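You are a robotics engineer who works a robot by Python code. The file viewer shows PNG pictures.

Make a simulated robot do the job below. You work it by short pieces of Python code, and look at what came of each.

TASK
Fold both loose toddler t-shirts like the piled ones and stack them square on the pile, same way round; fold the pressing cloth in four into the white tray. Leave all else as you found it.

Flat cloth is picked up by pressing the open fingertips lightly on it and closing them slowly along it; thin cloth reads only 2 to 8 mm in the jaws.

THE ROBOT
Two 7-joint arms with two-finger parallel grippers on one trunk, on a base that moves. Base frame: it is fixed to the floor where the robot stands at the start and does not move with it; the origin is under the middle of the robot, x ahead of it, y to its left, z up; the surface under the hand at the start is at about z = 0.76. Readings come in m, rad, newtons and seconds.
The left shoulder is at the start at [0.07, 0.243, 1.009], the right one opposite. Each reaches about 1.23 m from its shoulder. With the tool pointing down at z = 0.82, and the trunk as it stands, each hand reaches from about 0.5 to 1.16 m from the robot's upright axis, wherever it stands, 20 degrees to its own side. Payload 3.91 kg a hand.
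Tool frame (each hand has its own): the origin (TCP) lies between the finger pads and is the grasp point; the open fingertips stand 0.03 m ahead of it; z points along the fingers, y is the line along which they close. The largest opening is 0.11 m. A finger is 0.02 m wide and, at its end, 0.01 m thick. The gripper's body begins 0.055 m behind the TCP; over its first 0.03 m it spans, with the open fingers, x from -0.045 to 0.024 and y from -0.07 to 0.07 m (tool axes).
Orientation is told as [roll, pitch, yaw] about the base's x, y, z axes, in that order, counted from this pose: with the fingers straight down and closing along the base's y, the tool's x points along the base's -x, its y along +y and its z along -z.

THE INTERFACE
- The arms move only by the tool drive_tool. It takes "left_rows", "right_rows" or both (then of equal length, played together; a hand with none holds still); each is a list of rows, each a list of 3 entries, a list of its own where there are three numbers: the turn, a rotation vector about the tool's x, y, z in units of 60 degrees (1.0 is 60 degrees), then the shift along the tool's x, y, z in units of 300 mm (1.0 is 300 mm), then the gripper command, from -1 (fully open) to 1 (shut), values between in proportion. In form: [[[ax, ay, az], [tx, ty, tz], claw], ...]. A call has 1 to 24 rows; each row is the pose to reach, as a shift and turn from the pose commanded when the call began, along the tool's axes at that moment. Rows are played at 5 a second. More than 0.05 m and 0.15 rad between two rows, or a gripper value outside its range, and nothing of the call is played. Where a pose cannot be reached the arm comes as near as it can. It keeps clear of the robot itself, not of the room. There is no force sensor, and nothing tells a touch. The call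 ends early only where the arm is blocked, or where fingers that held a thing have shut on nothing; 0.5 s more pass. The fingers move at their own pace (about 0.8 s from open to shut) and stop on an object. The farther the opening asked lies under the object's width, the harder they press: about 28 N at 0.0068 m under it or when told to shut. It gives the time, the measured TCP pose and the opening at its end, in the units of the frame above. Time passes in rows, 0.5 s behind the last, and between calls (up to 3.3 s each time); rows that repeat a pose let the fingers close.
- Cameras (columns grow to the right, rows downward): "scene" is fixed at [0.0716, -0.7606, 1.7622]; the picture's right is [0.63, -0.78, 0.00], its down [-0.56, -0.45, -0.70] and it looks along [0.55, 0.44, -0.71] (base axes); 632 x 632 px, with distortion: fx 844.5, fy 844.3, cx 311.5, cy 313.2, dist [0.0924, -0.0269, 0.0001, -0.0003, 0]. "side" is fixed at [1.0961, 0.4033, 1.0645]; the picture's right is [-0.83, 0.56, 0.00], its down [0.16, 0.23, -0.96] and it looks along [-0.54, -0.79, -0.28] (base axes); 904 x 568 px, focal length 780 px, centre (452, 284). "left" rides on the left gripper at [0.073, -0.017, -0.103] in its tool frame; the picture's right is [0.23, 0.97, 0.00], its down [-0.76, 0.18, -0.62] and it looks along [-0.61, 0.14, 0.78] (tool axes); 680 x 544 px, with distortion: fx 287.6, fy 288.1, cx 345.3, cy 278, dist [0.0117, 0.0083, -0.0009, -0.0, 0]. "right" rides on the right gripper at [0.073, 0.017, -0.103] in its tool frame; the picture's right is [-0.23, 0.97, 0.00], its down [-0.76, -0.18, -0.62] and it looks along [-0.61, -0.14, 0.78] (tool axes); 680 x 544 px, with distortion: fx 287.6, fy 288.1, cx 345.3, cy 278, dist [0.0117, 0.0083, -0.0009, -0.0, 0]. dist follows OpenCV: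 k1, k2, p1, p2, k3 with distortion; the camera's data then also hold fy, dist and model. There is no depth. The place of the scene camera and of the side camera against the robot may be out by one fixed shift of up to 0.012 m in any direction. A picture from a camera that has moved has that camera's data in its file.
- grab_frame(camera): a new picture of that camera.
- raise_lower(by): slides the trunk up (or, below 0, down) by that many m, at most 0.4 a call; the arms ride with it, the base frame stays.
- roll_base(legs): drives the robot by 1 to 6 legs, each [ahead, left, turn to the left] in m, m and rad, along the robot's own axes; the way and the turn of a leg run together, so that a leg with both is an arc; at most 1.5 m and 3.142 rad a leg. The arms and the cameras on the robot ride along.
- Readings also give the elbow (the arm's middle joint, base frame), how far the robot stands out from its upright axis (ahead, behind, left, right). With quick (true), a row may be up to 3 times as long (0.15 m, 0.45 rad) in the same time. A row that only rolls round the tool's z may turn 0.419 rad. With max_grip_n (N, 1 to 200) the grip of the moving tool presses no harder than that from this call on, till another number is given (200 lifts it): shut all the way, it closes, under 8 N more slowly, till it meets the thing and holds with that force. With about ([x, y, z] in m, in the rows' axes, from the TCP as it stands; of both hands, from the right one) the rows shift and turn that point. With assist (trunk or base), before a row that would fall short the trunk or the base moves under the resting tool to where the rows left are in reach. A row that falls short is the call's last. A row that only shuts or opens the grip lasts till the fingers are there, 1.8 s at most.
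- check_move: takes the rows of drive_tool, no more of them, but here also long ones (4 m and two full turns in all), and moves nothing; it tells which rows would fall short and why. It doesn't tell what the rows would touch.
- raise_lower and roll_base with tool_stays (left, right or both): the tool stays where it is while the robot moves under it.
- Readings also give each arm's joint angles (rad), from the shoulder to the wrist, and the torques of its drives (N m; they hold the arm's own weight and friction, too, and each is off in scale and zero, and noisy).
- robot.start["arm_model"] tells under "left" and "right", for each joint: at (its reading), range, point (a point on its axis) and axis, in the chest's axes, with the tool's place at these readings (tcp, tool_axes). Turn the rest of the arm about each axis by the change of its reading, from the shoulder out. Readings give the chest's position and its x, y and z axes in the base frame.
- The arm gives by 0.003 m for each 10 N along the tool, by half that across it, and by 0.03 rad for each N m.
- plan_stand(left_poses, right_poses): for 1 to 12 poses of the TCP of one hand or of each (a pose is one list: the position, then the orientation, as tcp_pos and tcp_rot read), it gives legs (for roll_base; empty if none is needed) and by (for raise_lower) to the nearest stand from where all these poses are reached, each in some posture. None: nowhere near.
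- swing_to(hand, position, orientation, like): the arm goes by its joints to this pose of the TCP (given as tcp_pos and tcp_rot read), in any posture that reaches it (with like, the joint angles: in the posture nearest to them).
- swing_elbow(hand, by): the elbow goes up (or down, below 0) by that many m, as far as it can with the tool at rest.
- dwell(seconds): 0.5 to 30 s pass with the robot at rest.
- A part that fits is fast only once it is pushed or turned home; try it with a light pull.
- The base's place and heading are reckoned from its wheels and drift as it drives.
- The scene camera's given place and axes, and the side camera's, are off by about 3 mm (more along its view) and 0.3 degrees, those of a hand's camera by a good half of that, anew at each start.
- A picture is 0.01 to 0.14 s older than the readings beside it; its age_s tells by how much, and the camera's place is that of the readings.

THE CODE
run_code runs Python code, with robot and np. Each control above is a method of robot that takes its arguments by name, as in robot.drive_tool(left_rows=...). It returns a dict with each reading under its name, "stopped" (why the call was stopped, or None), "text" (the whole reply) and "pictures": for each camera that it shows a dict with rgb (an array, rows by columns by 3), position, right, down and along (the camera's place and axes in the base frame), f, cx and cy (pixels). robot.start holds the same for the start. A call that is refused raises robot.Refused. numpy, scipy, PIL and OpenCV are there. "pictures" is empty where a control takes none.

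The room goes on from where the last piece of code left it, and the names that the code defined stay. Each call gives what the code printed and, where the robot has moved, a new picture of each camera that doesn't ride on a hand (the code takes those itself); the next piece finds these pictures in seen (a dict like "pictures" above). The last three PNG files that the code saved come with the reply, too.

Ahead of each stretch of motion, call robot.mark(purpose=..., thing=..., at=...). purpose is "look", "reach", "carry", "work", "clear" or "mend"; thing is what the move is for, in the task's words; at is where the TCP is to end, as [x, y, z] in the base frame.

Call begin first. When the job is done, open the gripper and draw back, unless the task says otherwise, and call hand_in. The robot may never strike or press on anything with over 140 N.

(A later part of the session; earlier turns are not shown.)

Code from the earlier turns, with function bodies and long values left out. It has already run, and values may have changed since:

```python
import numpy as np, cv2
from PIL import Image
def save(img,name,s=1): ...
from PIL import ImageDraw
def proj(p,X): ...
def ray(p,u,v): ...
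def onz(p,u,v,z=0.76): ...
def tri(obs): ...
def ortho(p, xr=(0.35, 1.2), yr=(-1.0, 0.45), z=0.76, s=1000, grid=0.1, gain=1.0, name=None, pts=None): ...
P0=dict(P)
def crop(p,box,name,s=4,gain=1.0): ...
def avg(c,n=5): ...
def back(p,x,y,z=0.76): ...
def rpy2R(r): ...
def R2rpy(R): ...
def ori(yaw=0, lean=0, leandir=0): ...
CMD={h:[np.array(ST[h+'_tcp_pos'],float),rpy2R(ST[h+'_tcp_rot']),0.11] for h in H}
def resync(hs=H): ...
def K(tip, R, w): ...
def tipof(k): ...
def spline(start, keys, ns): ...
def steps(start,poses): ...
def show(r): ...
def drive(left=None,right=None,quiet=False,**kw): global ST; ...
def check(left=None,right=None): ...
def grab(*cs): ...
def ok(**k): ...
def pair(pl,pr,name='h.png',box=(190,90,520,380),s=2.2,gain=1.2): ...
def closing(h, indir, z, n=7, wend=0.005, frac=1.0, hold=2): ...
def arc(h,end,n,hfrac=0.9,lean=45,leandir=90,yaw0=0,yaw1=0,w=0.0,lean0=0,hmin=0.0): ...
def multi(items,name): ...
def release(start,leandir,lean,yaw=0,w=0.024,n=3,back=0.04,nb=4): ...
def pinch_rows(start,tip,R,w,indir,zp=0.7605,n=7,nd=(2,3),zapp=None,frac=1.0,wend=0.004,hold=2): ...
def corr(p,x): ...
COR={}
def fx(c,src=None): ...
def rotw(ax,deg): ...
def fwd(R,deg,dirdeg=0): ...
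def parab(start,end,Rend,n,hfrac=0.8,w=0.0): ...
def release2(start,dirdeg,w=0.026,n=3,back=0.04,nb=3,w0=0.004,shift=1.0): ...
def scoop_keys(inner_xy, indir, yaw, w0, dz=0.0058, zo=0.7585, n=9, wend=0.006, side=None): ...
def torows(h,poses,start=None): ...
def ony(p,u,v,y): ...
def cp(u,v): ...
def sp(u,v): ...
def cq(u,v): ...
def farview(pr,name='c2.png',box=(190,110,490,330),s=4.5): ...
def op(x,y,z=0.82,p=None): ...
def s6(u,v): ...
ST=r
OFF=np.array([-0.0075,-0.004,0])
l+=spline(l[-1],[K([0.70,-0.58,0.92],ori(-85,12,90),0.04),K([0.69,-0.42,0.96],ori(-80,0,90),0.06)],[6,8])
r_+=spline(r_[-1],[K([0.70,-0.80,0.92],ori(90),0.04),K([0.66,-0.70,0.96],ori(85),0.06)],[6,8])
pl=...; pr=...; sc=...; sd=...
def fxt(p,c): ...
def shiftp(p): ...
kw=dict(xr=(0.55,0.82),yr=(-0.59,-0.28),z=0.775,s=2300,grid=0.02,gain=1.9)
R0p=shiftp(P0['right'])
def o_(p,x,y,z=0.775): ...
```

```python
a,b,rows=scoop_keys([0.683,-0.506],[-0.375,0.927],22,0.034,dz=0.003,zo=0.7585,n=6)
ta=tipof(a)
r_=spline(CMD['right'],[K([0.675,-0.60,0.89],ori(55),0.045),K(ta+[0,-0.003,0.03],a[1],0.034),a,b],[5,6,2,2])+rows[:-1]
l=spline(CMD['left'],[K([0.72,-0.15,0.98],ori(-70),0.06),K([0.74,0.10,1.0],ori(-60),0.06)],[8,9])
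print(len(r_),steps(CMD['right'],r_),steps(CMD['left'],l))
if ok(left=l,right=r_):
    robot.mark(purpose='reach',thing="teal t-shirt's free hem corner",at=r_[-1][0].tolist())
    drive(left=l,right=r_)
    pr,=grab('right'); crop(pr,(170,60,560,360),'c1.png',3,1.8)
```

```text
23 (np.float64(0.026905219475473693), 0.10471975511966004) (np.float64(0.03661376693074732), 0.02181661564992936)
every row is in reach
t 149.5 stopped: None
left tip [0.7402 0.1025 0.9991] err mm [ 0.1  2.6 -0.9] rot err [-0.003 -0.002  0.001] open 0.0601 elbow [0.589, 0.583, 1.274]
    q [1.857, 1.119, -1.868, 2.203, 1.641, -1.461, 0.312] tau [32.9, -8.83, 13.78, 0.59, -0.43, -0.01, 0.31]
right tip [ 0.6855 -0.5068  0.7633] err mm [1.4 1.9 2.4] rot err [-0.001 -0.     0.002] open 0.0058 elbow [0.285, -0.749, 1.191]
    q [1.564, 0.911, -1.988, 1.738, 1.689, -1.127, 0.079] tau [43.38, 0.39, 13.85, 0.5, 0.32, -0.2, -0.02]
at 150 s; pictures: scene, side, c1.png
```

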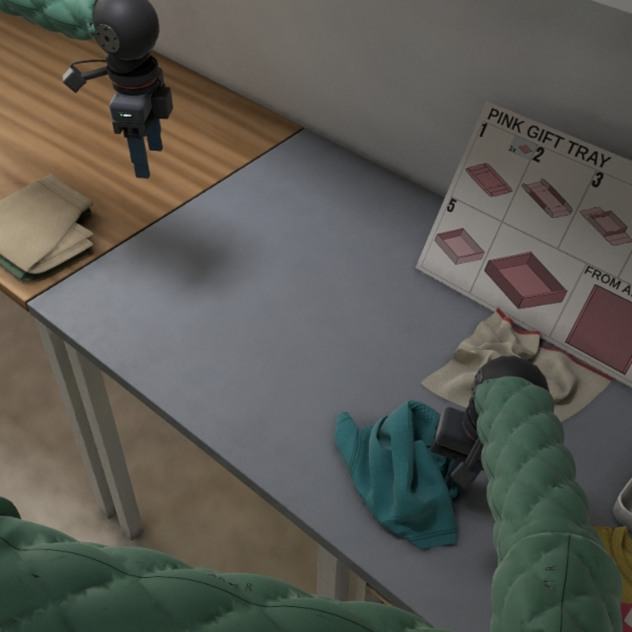

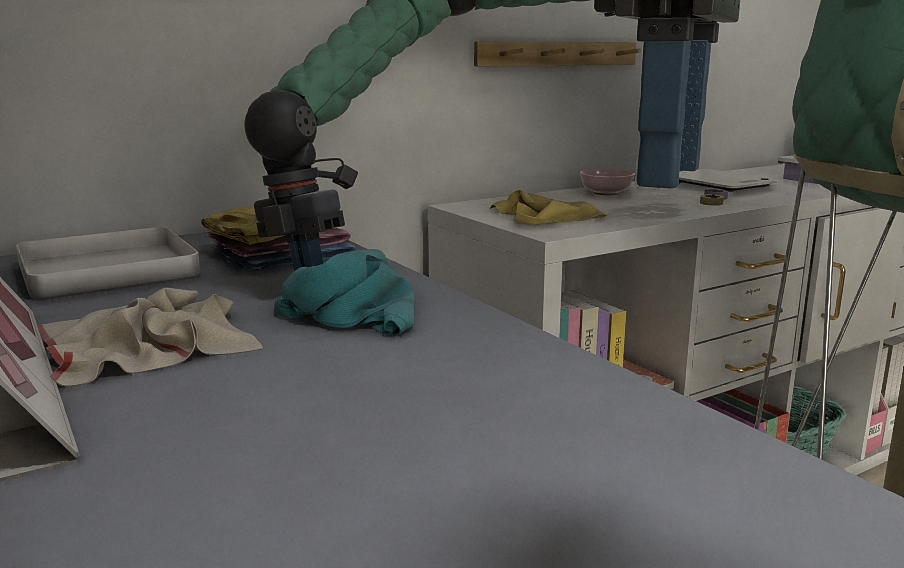

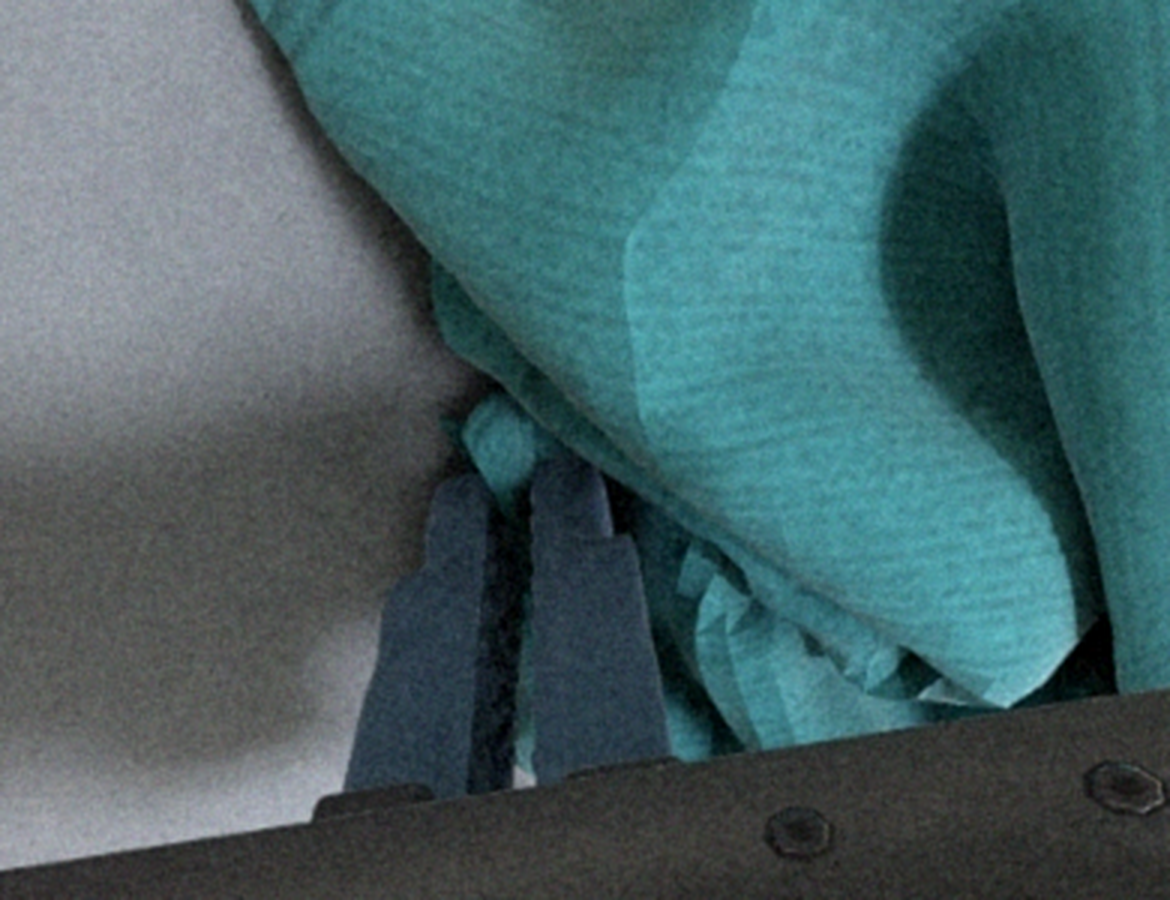

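```python
Rh=ori(85,25,215)
r_=spline(CMD['right'],[K([0.695,-0.49,0.90],ori(35),0),K([0.72,-0.37,1.12],ori(60,12,215),0),K([0.77,-0.17,1.28],Rh,0)],[6,8,10])
print(steps(CMD['right'],r_))
if ok(right=r_):
    robot.mark(purpose='work',thing="teal t-shirt: lift it so it hangs out",at=r_[-1][0].tolist())
    drive(right=r_)
    pl,pr,sd,sc=grab('left','right','side','scene'); crop(sd,(200,0,600,450),'c1.png',2.4,1.7); save(pr['rgb'],'r.png',1.4)
```

```text
(np.float64(0.03409098368945159), 0.06040903990578812)
every row is in reach
t 155.5 stopped: None
left tip [0.7406 0.1026 0.9986] err mm [ 0.6  2.7 -1.4] rot err [-0.004 -0.     0.001] open 0.0601 elbow [0.589, 0.582, 1.274]
    q [1.859, 1.115, -1.868, 2.204, 1.642, -1.461, 0.316] tau [33.69, -9.79, 14.14, 1.3, -0.27, -0.11, 0.12]
right tip [ 0.7699 -0.168   1.2791] err mm [-0.1  2.  -0.9] rot err [ 0.003 -0.001 -0.001] open 0.0034 elbow [0.395, -0.627, 1.419]
    q [2.03, 0.565, -1.59, 1.868, 1.822, -1.267, -0.438] tau [47.27, -3.38, 16.41, -5.96, 0.03, 0.45, -0.09]
at 156 s; pictures: scene, side, c1.png, r.png
```

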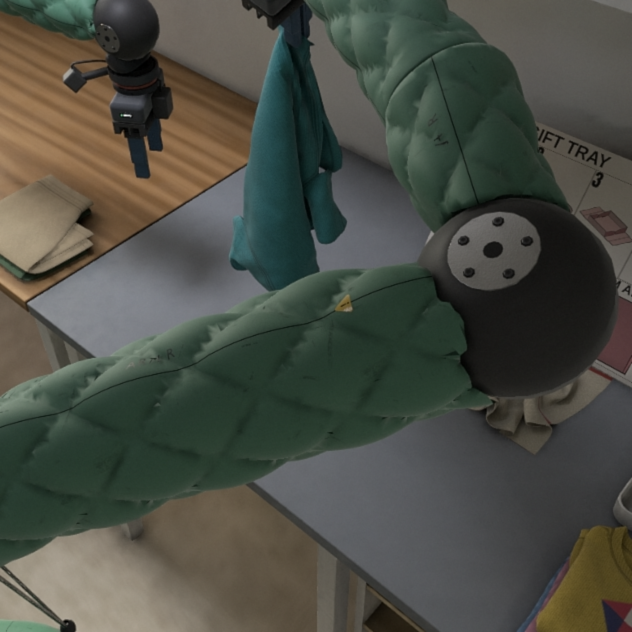

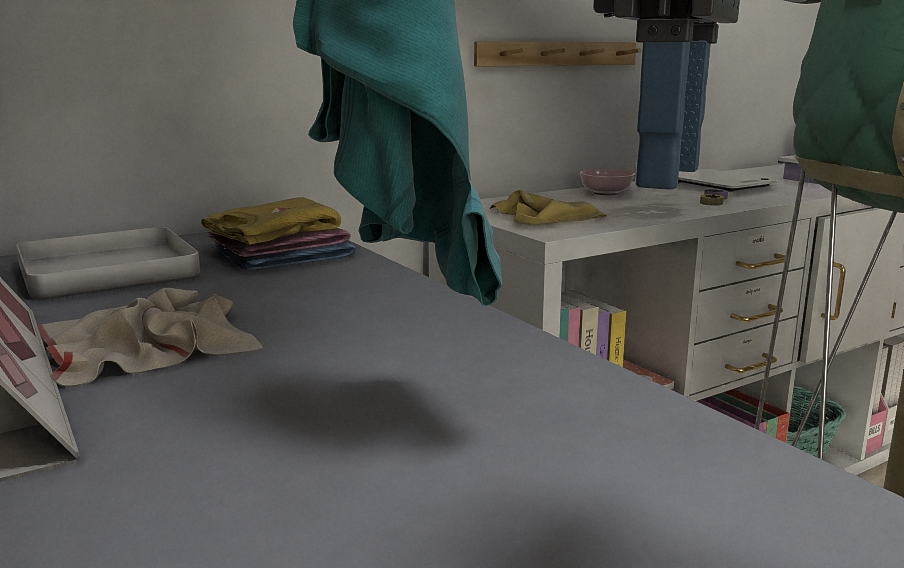

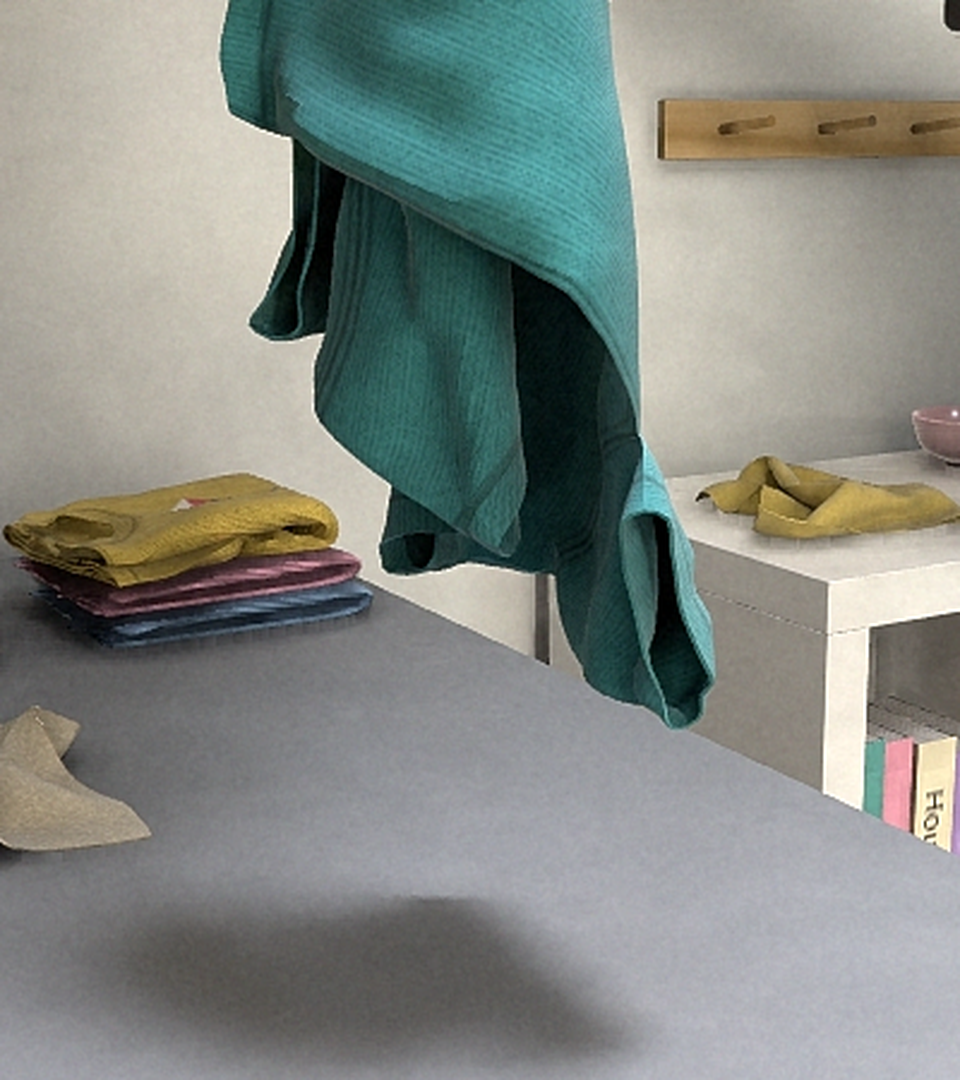

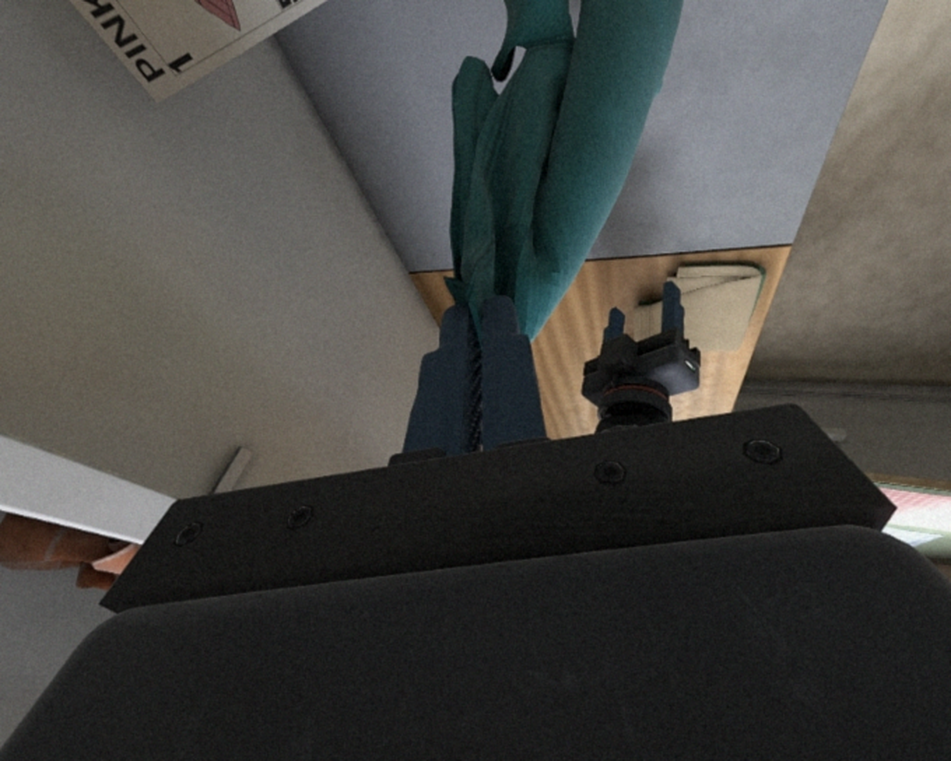

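```python
pl,pr,sd,sc=[avg(c,4) for c in ('left','right','side','scene')]
crop(sc,(200,0,380,300),'c1.png',4,2.2); crop(sd,(270,0,520,320),'c2.png',3.6,2.2); crop(pr,(280,0,520,280),'r.png',3.6,2.4)
scT=fxt(sc,'scene'); sdT=fxt(sd,'side')
tp=np.array(ST['right_tcp_pos'])+0.03*rpy2R(ST['right_tcp_rot'])[:,2]
print(proj(scT,tp))
d=ray(sdT,297,46)
for s in (0.45,0.5,0.55,0.6,0.65,0.7):
    X=sdT['position']+d*s; print(X.round(3),proj(scT,X).round(0),proj(pr,X).round(0))
```

```text
[302.61691036  34.42499894]
[ 0.906 -0.011  1.068] [280. 100.] [335. 200.]
[ 0.886 -0.056  1.068] [295. 116.] [335. 173.]
[ 0.866 -0.102  1.069] [311. 133.] [335. 139.]
[ 0.846 -0.148  1.069] [328. 150.] [336.  95.]
[ 0.826 -0.194  1.07 ] [345. 169.] [337.  35.]
[ 0.807 -0.24   1.071] [363. 188.] [338. -54.]
at 159 s; pictures: c1.png, c2.png, r.png
```

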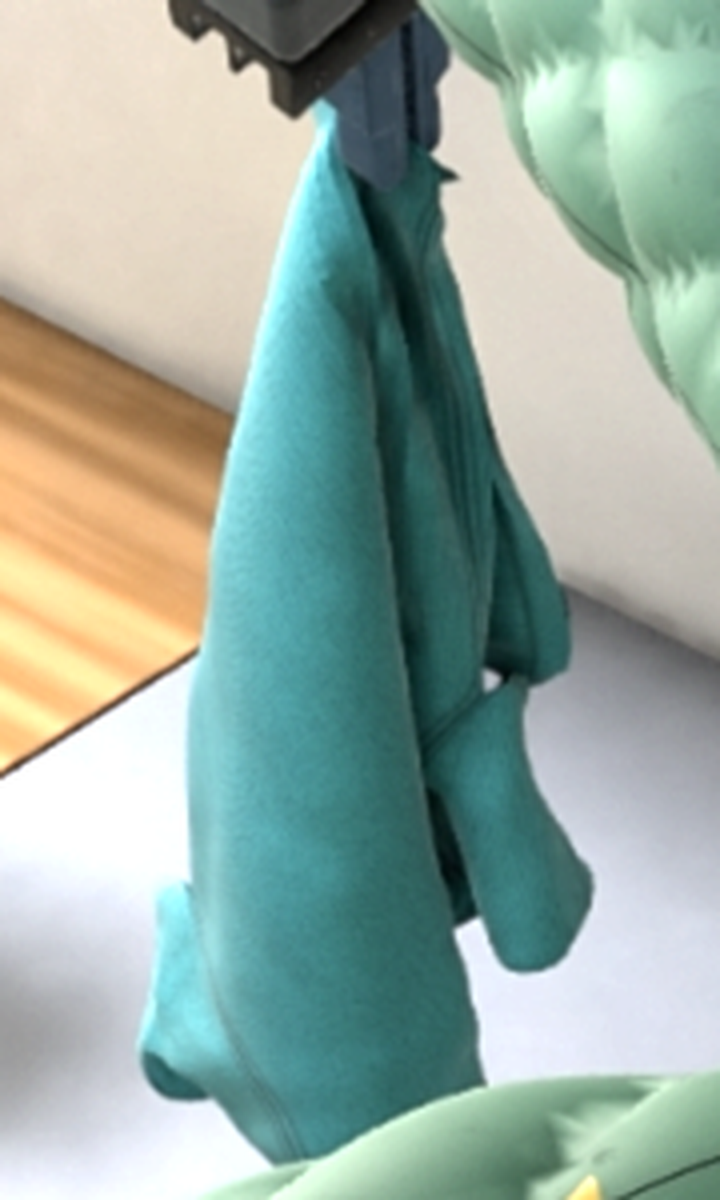

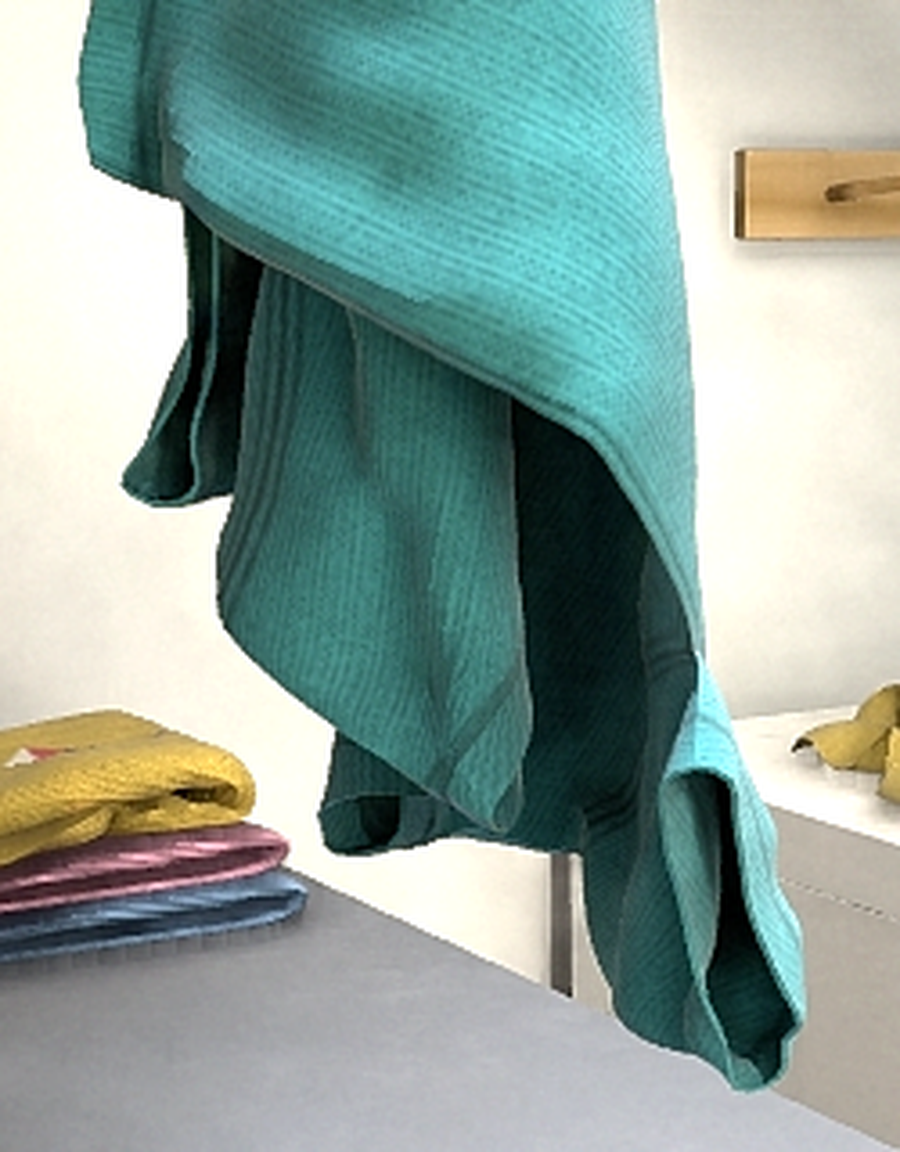

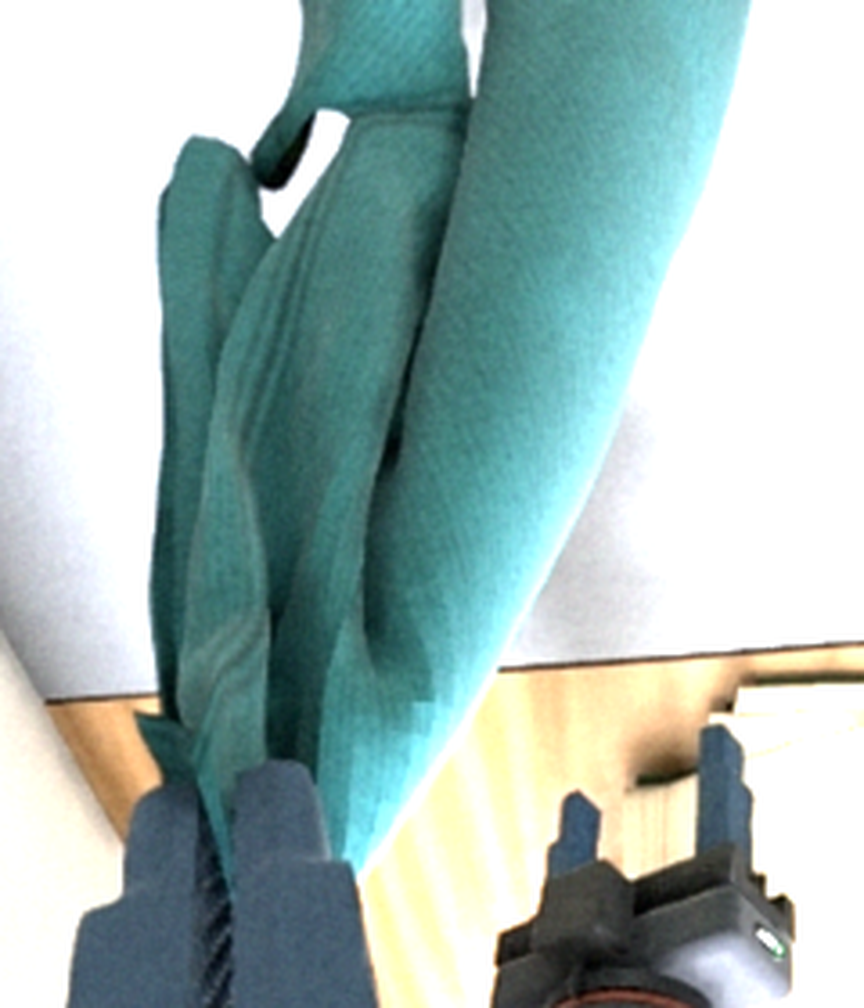

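```python
RLh=ori(-90,70,90)
Rh2=rotw([0,0,1],105)@ori(85,25,215)
Rh2b=ori(190,25,240)
r_=spline(CMD['right'],[K([0.77,-0.17,1.27],ori(135,25,230),0),K([0.77,-0.17,1.26],Rh2b,0)],[9,10]); r_+=[r_[-1]]*3
l=spline(CMD['left'],[K([0.76,0.07,1.04],ori(-75,35,90),0.06),K([0.77,0.01,1.085],RLh,0.06)],[9,10])
print(steps(CMD['right'],r_),steps(CMD['left'],l))
if ok(left=l,right=r_):
    robot.mark(purpose='reach',thing="teal t-shirt's second hem corner",at=l[-1][0].tolist())
    drive(left=l,right=r_)
    pl,pr,sd,sc=grab('left','right','side','scene'); crop(sc,(150,0,400,300),'c1.png',3.5,2.0); save(pl['rgb'],'l.png',1.6); crop(pr,(200,0,560,300),'r.png',2.6,1.8)
```

```text
(np.float64(0.0012591128237303445), 0.095010655180843) (np.float64(0.007227213409721331), 0.07366492201166186)
every row is in reach
t 164.1 stopped: None
left tip [0.77   0.012  1.0843] err mm [-0.1  2.  -0.8] rot err [-0.002 -0.001  0.002] open 0.0601 elbow [0.512, 0.653, 1.192]
    q [1.466, 1.326, -1.541, 2.157, 2.435, -0.522, -1.025] tau [28.26, 2.52, 15.65, 2.91, -0.06, 0.71, 0.2]
right tip [ 0.7695 -0.1692  1.2597] err mm [-0.5  0.8 -0.3] rot err [ 0.     0.003 -0.003] open 0.0032 elbow [0.423, -0.638, 1.335]
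    q [1.827, 0.571, -1.396, 1.819, 1.874, -1.374, -2.306] tau [49.95, -1.71, 17.21, -3.85, 0.44, 0.44, -0.17]
at 164 s; pictures: scene, side, c1.png, l.png, r.png
```

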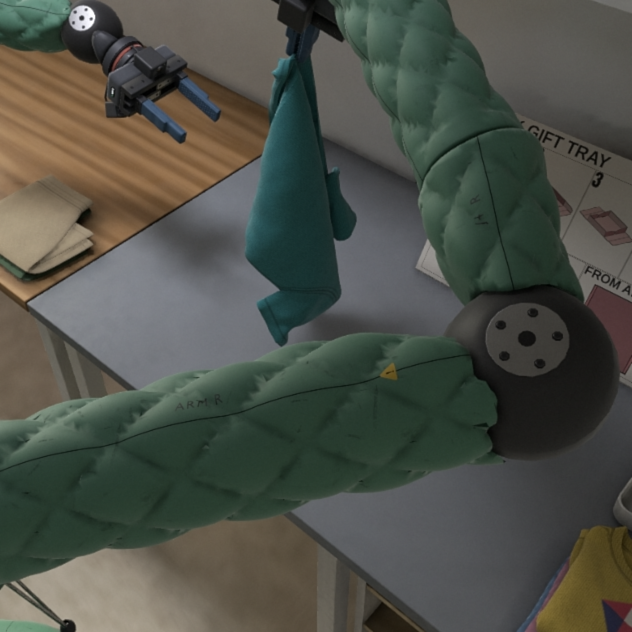

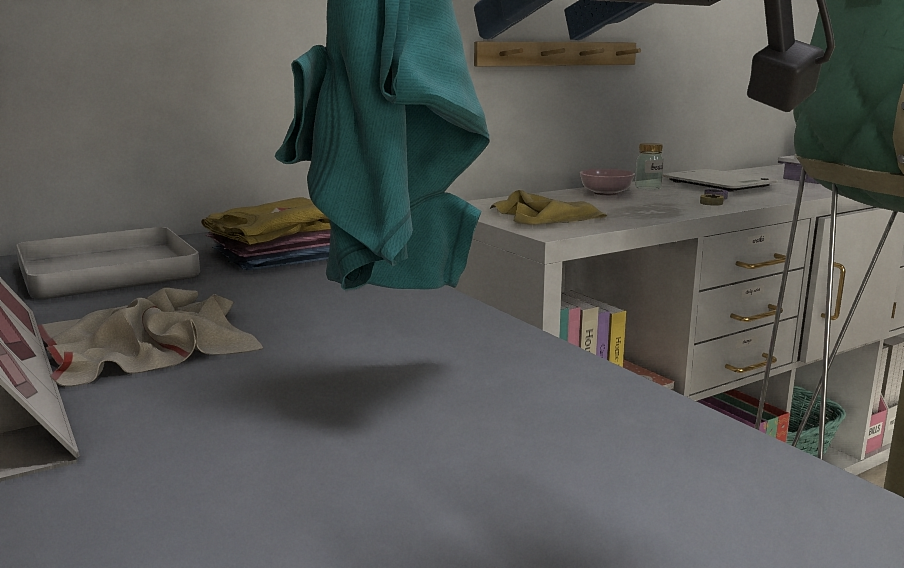

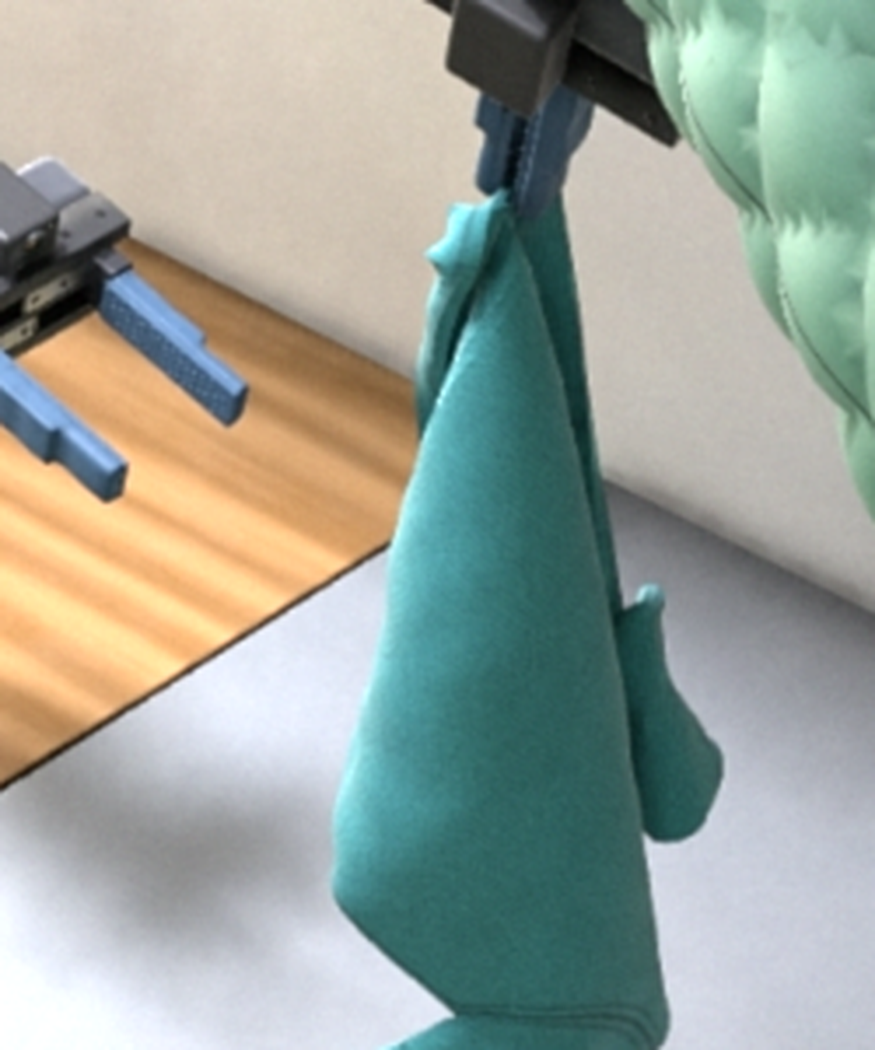

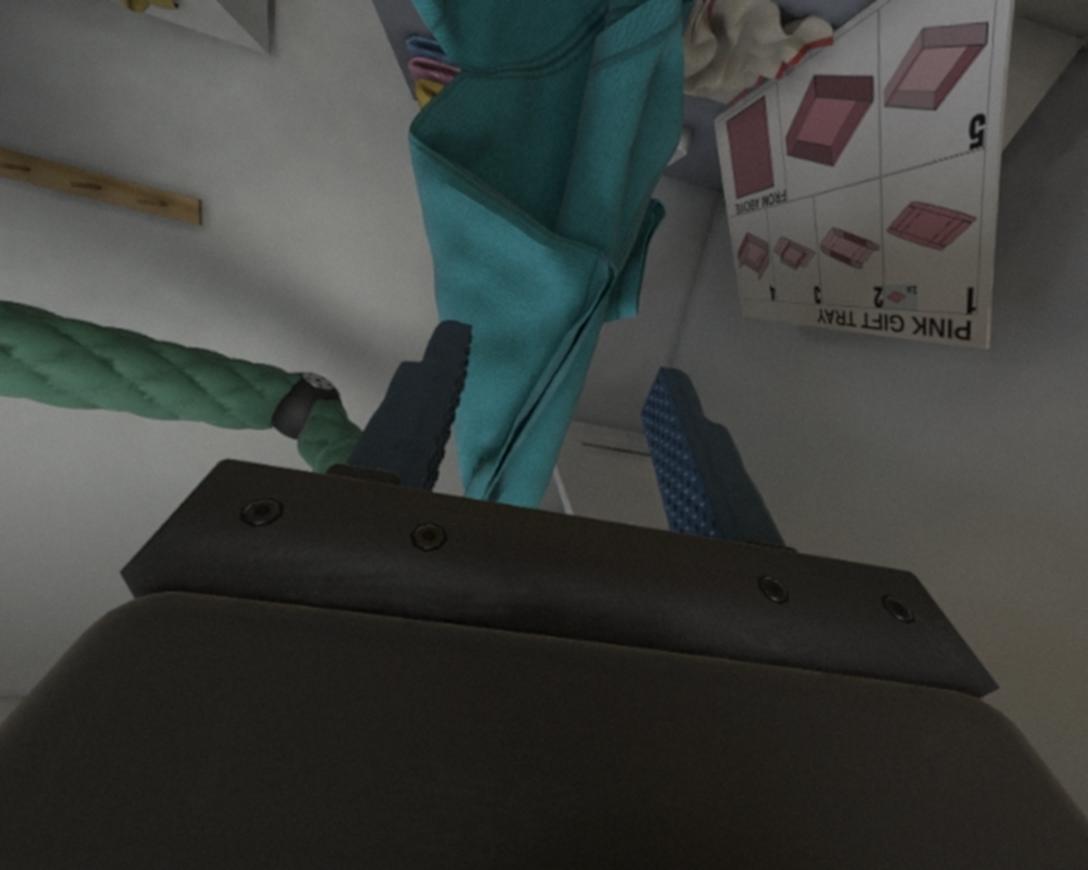

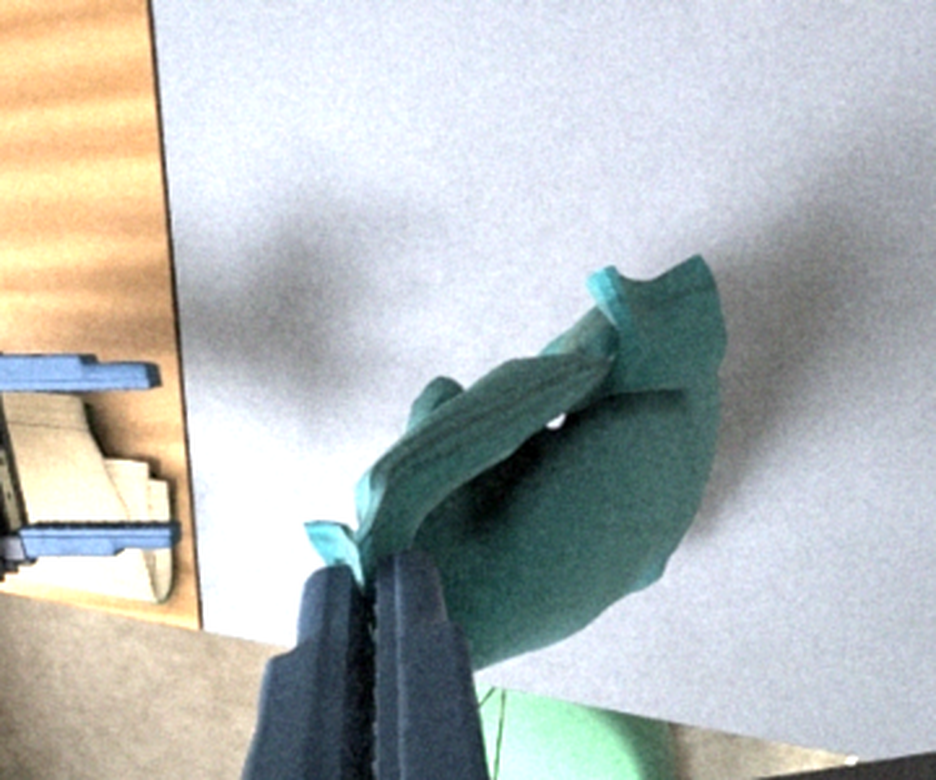

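```python
pl,pr,sd,sc=[avg(c,3) for c in ('left','right','side','scene')]
sdT=fxt(sd,'side'); scT=fxt(sc,'scene')
def gridcrop(p,box,s,gain,step=20):
    I=Image.fromarray(np.clip(p['rgb']*float(gain),0,255).astype(np.uint8)).crop(box); I=I.resize((int(I.width*s),int(I.height*s)),Image.LANCZOS); Dd=ImageDraw.Draw(I,'RGBA')
    for u in range((box[0]//step+1)*step,box[2],step): x=(u+0.5-box[0])*s; Dd.line([(x,0),(x,I.height)],fill=(255,255,255,45)); Dd.text((x+2,2),str(u),fill=(255,0,0))
    for v in range((box[1]//step+1)*step,box[3],step): y=(v+0.5-box[1])*s; Dd.line([(0,y),(I.width,y)],fill=(255,255,255,45)); Dd.text((2,y+2),str(v),fill=(255,0,0))
    return I
multi([gridcrop(pl,(250,70,430,320),4,2.2),gridcrop(sd,(320,0,500,250),4,2.2)],'c1.png')
```

```text
at 165 s; pictures: c1.png
```

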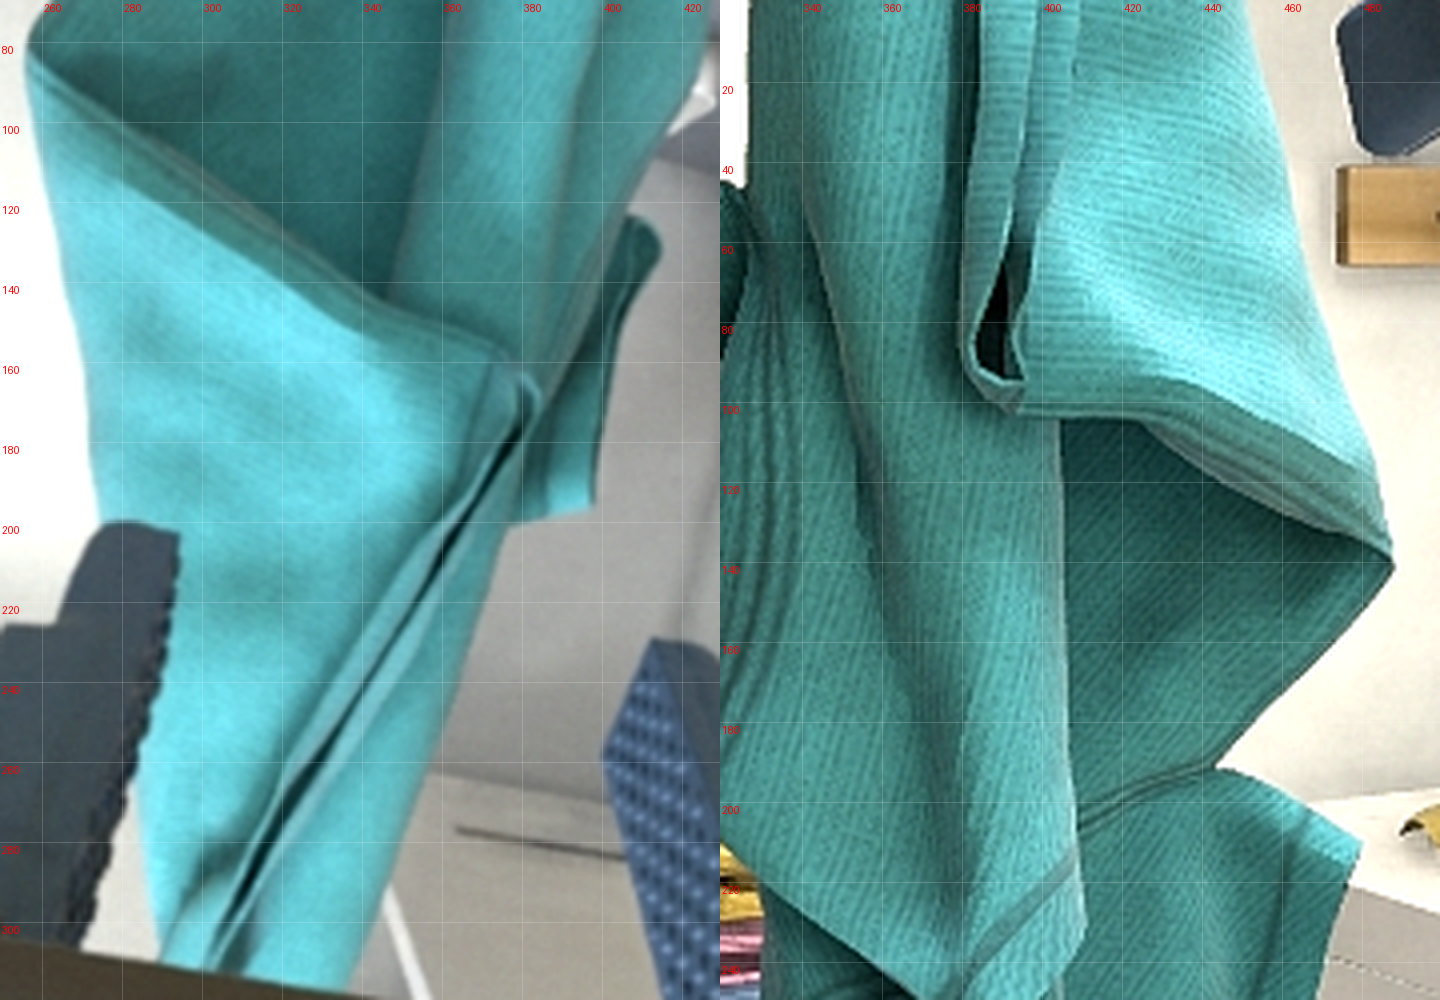

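```python
for k,a,b in [('corner',(381,164),(394,96)),('seam .02',(374,157),(392,102)),('seam kink',(338,143),(423,104)),('seam far',(257,83),(487,139)),('hem up',(362,205),(386,62)),('hem up2',(335,250),(390,12))]:
    X,e=tri([(pl,*a),(sdT,*b)]); print(k,X.round(4),np.round(e,4))
print(proj(sdT,tipof(CMD['left'])+[0.035,0,0]))
```

```text
corner [ 0.7992 -0.0917  1.0379] [0.0026 0.0026]
seam .02 [ 0.794  -0.1037  1.0329] [0.0025 0.0025]
seam kink [ 0.7618 -0.1126  1.0291] [0.0015 0.0015]
seam far [ 0.6847 -0.1343  0.9968] [0.0015 0.0015]
hem up [ 0.7947 -0.108   1.0675] [0.0092 0.0092]
hem up2 [ 0.7822 -0.1146  1.1084] [0.016 0.016]
[471.11411664  16.20215683]
at 165 s; pictures: none, as the robot has not moved
```

```python
RLg=rotw([0,0,1],-32)@ori(-90,72,90)
g=np.array([0.786,-0.108,1.050]); ax=RLg[:,2]
l=spline(CMD['left'],[K(g-0.06*ax,RLg,0.042),K(g,RLg,0.042)],[7,5])
print(steps(CMD['left'],l))
if ok(left=l):
    drive(left=l)
    pl,pr,sd=grab('left','right','side'); multi([gridcrop(pl,(230,120,470,330),3.5,2.0),gridcrop(sd,(320,0,500,210),3.5,2.0)],'c1.png'); crop(pr,(250,60,520,260),'r.png',3.5,1.7)
```

```text
(np.float64(0.01826815275437966), 0.07993809697974563)
every row is in reach
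t 167.6 stopped: None
left tip [ 0.7858 -0.1057  1.0492] err mm [-0.2  2.3 -0.8] rot err [ 0.    -0.003  0.001] open 0.0421 elbow [0.641, 0.51, 1.103]
    q [1.232, 0.939, -1.279, 1.812, 2.543, -1.047, -1.314] tau [42.57, 7.76, 17.29, 5.72, 0.56, 0.12, 0.12]
right tip [ 0.7695 -0.1692  1.2596] err mm [-0.5  0.8 -0.4] rot err [ 0.     0.003 -0.003] open 0.0032 elbow [0.423, -0.638, 1.336]
    q [1.829, 0.569, -1.396, 1.822, 1.874, -1.374, -2.302] tau [50.33, -2.42, 17.18, -3.87, 0.31, 0.42, -0.16]
at 168 s; pictures: scene, side, c1.png, r.png
```

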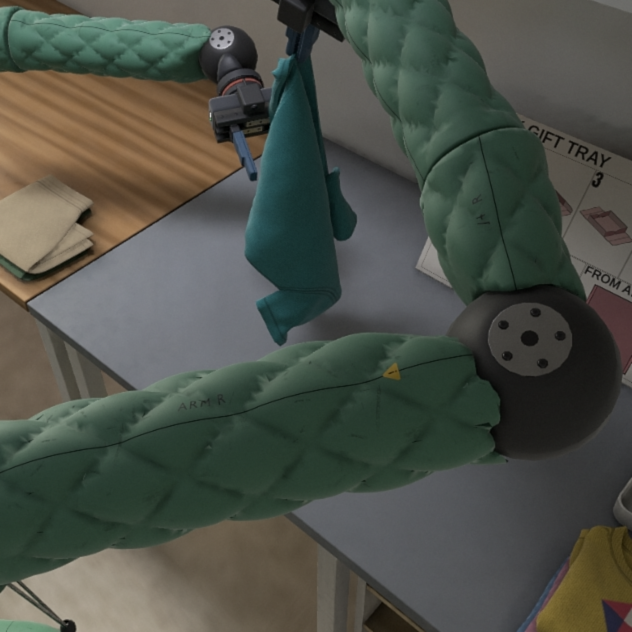

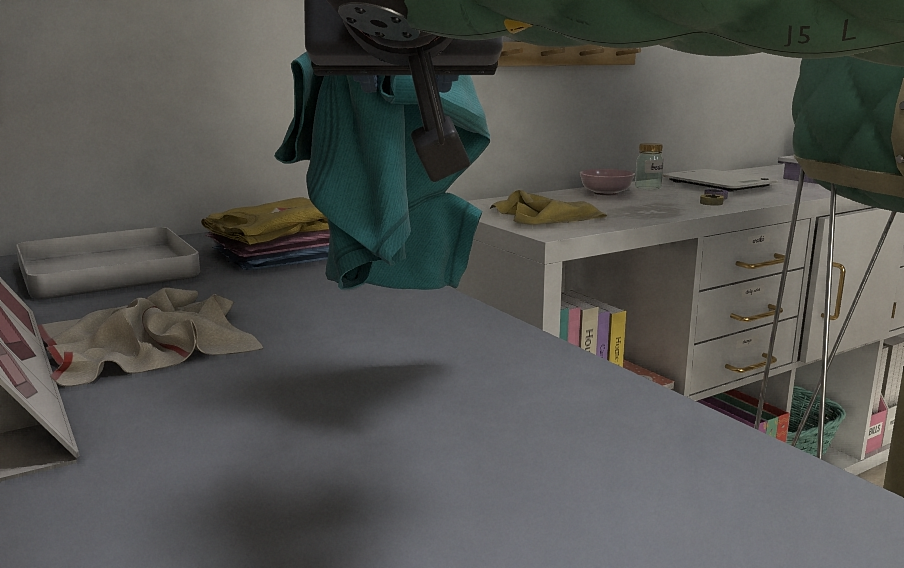

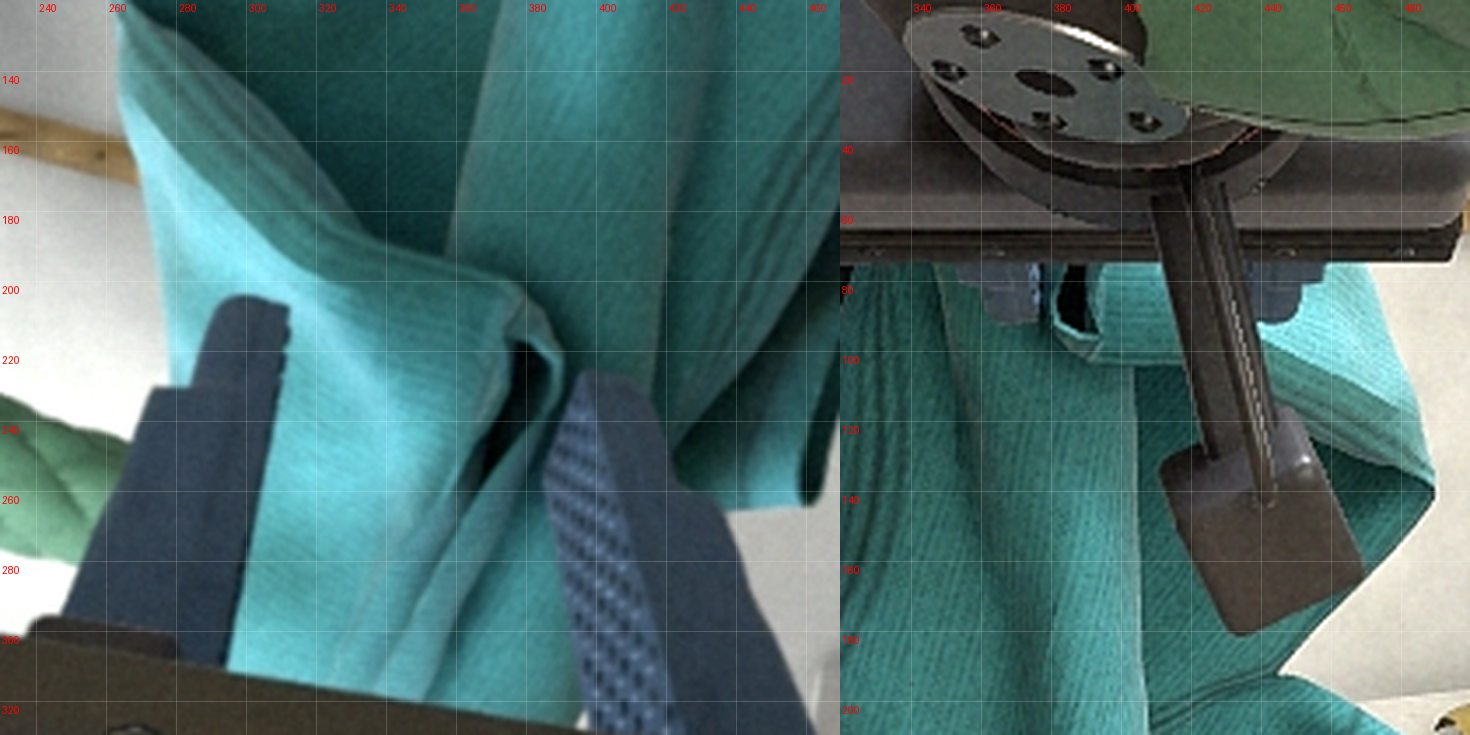

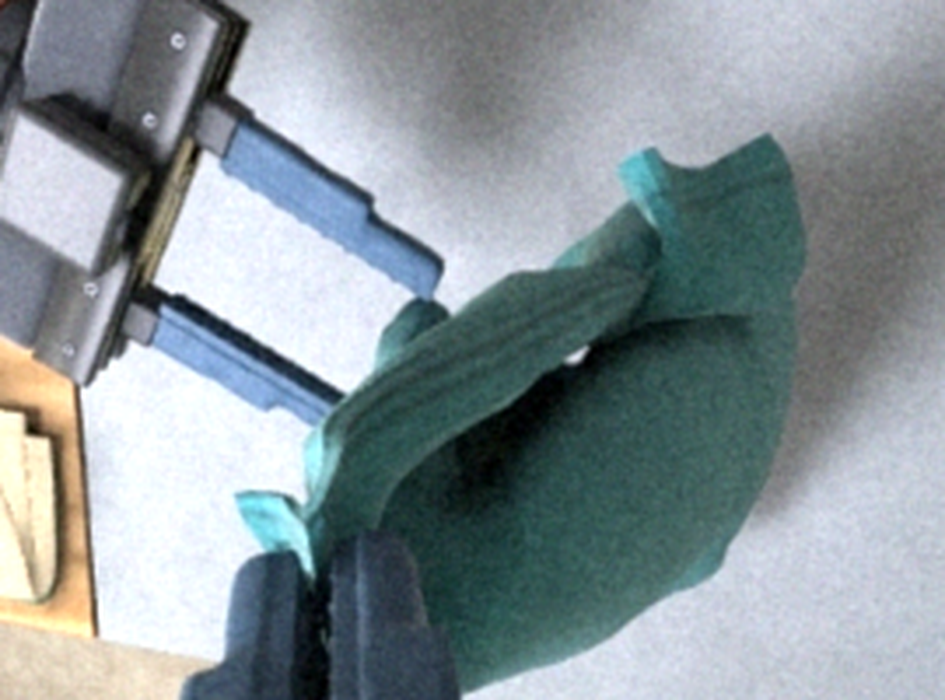

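```python
side_=np.array([0.848,-0.53,0])
g2=g+0.016*ax+0.005*side_+[0,0,0.003]
l=spline(CMD['left'],[K(g2,RLg,0.042),K(g2+0.002*ax,RLg,0.0)],[3,5]); l+=[l[-1]]*2
drive(left=l)
pl,pr=grab('left','right'); crop(pl,(230,120,470,330),'c1.png',4,2.0); crop(pr,(250,60,520,260),'r.png',3.5,1.7)
```

```text
t 171.0 stopped: None
left tip [ 0.7815 -0.1232  1.0468] err mm [ 0.3  2.  -0.6] rot err [ 0.001 -0.002  0.002] open 0.0025 elbow [0.648, 0.499, 1.102]
    q [1.241, 0.916, -1.295, 1.813, 2.534, -1.023, -1.304] tau [43.0, 6.2, 16.59, 5.64, 0.42, 0.47, 0.25]
right tip [ 0.7695 -0.1692  1.2595] err mm [-0.5  0.8 -0.5] rot err [ 0.     0.003 -0.003] open 0.0032 elbow [0.423, -0.638, 1.336]
    q [1.829, 0.569, -1.396, 1.822, 1.874, -1.374, -2.302] tau [50.34, -2.06, 17.18, -3.72, 0.31, 0.37, -0.13]
at 171 s; pictures: scene, side, c1.png, r.png
```

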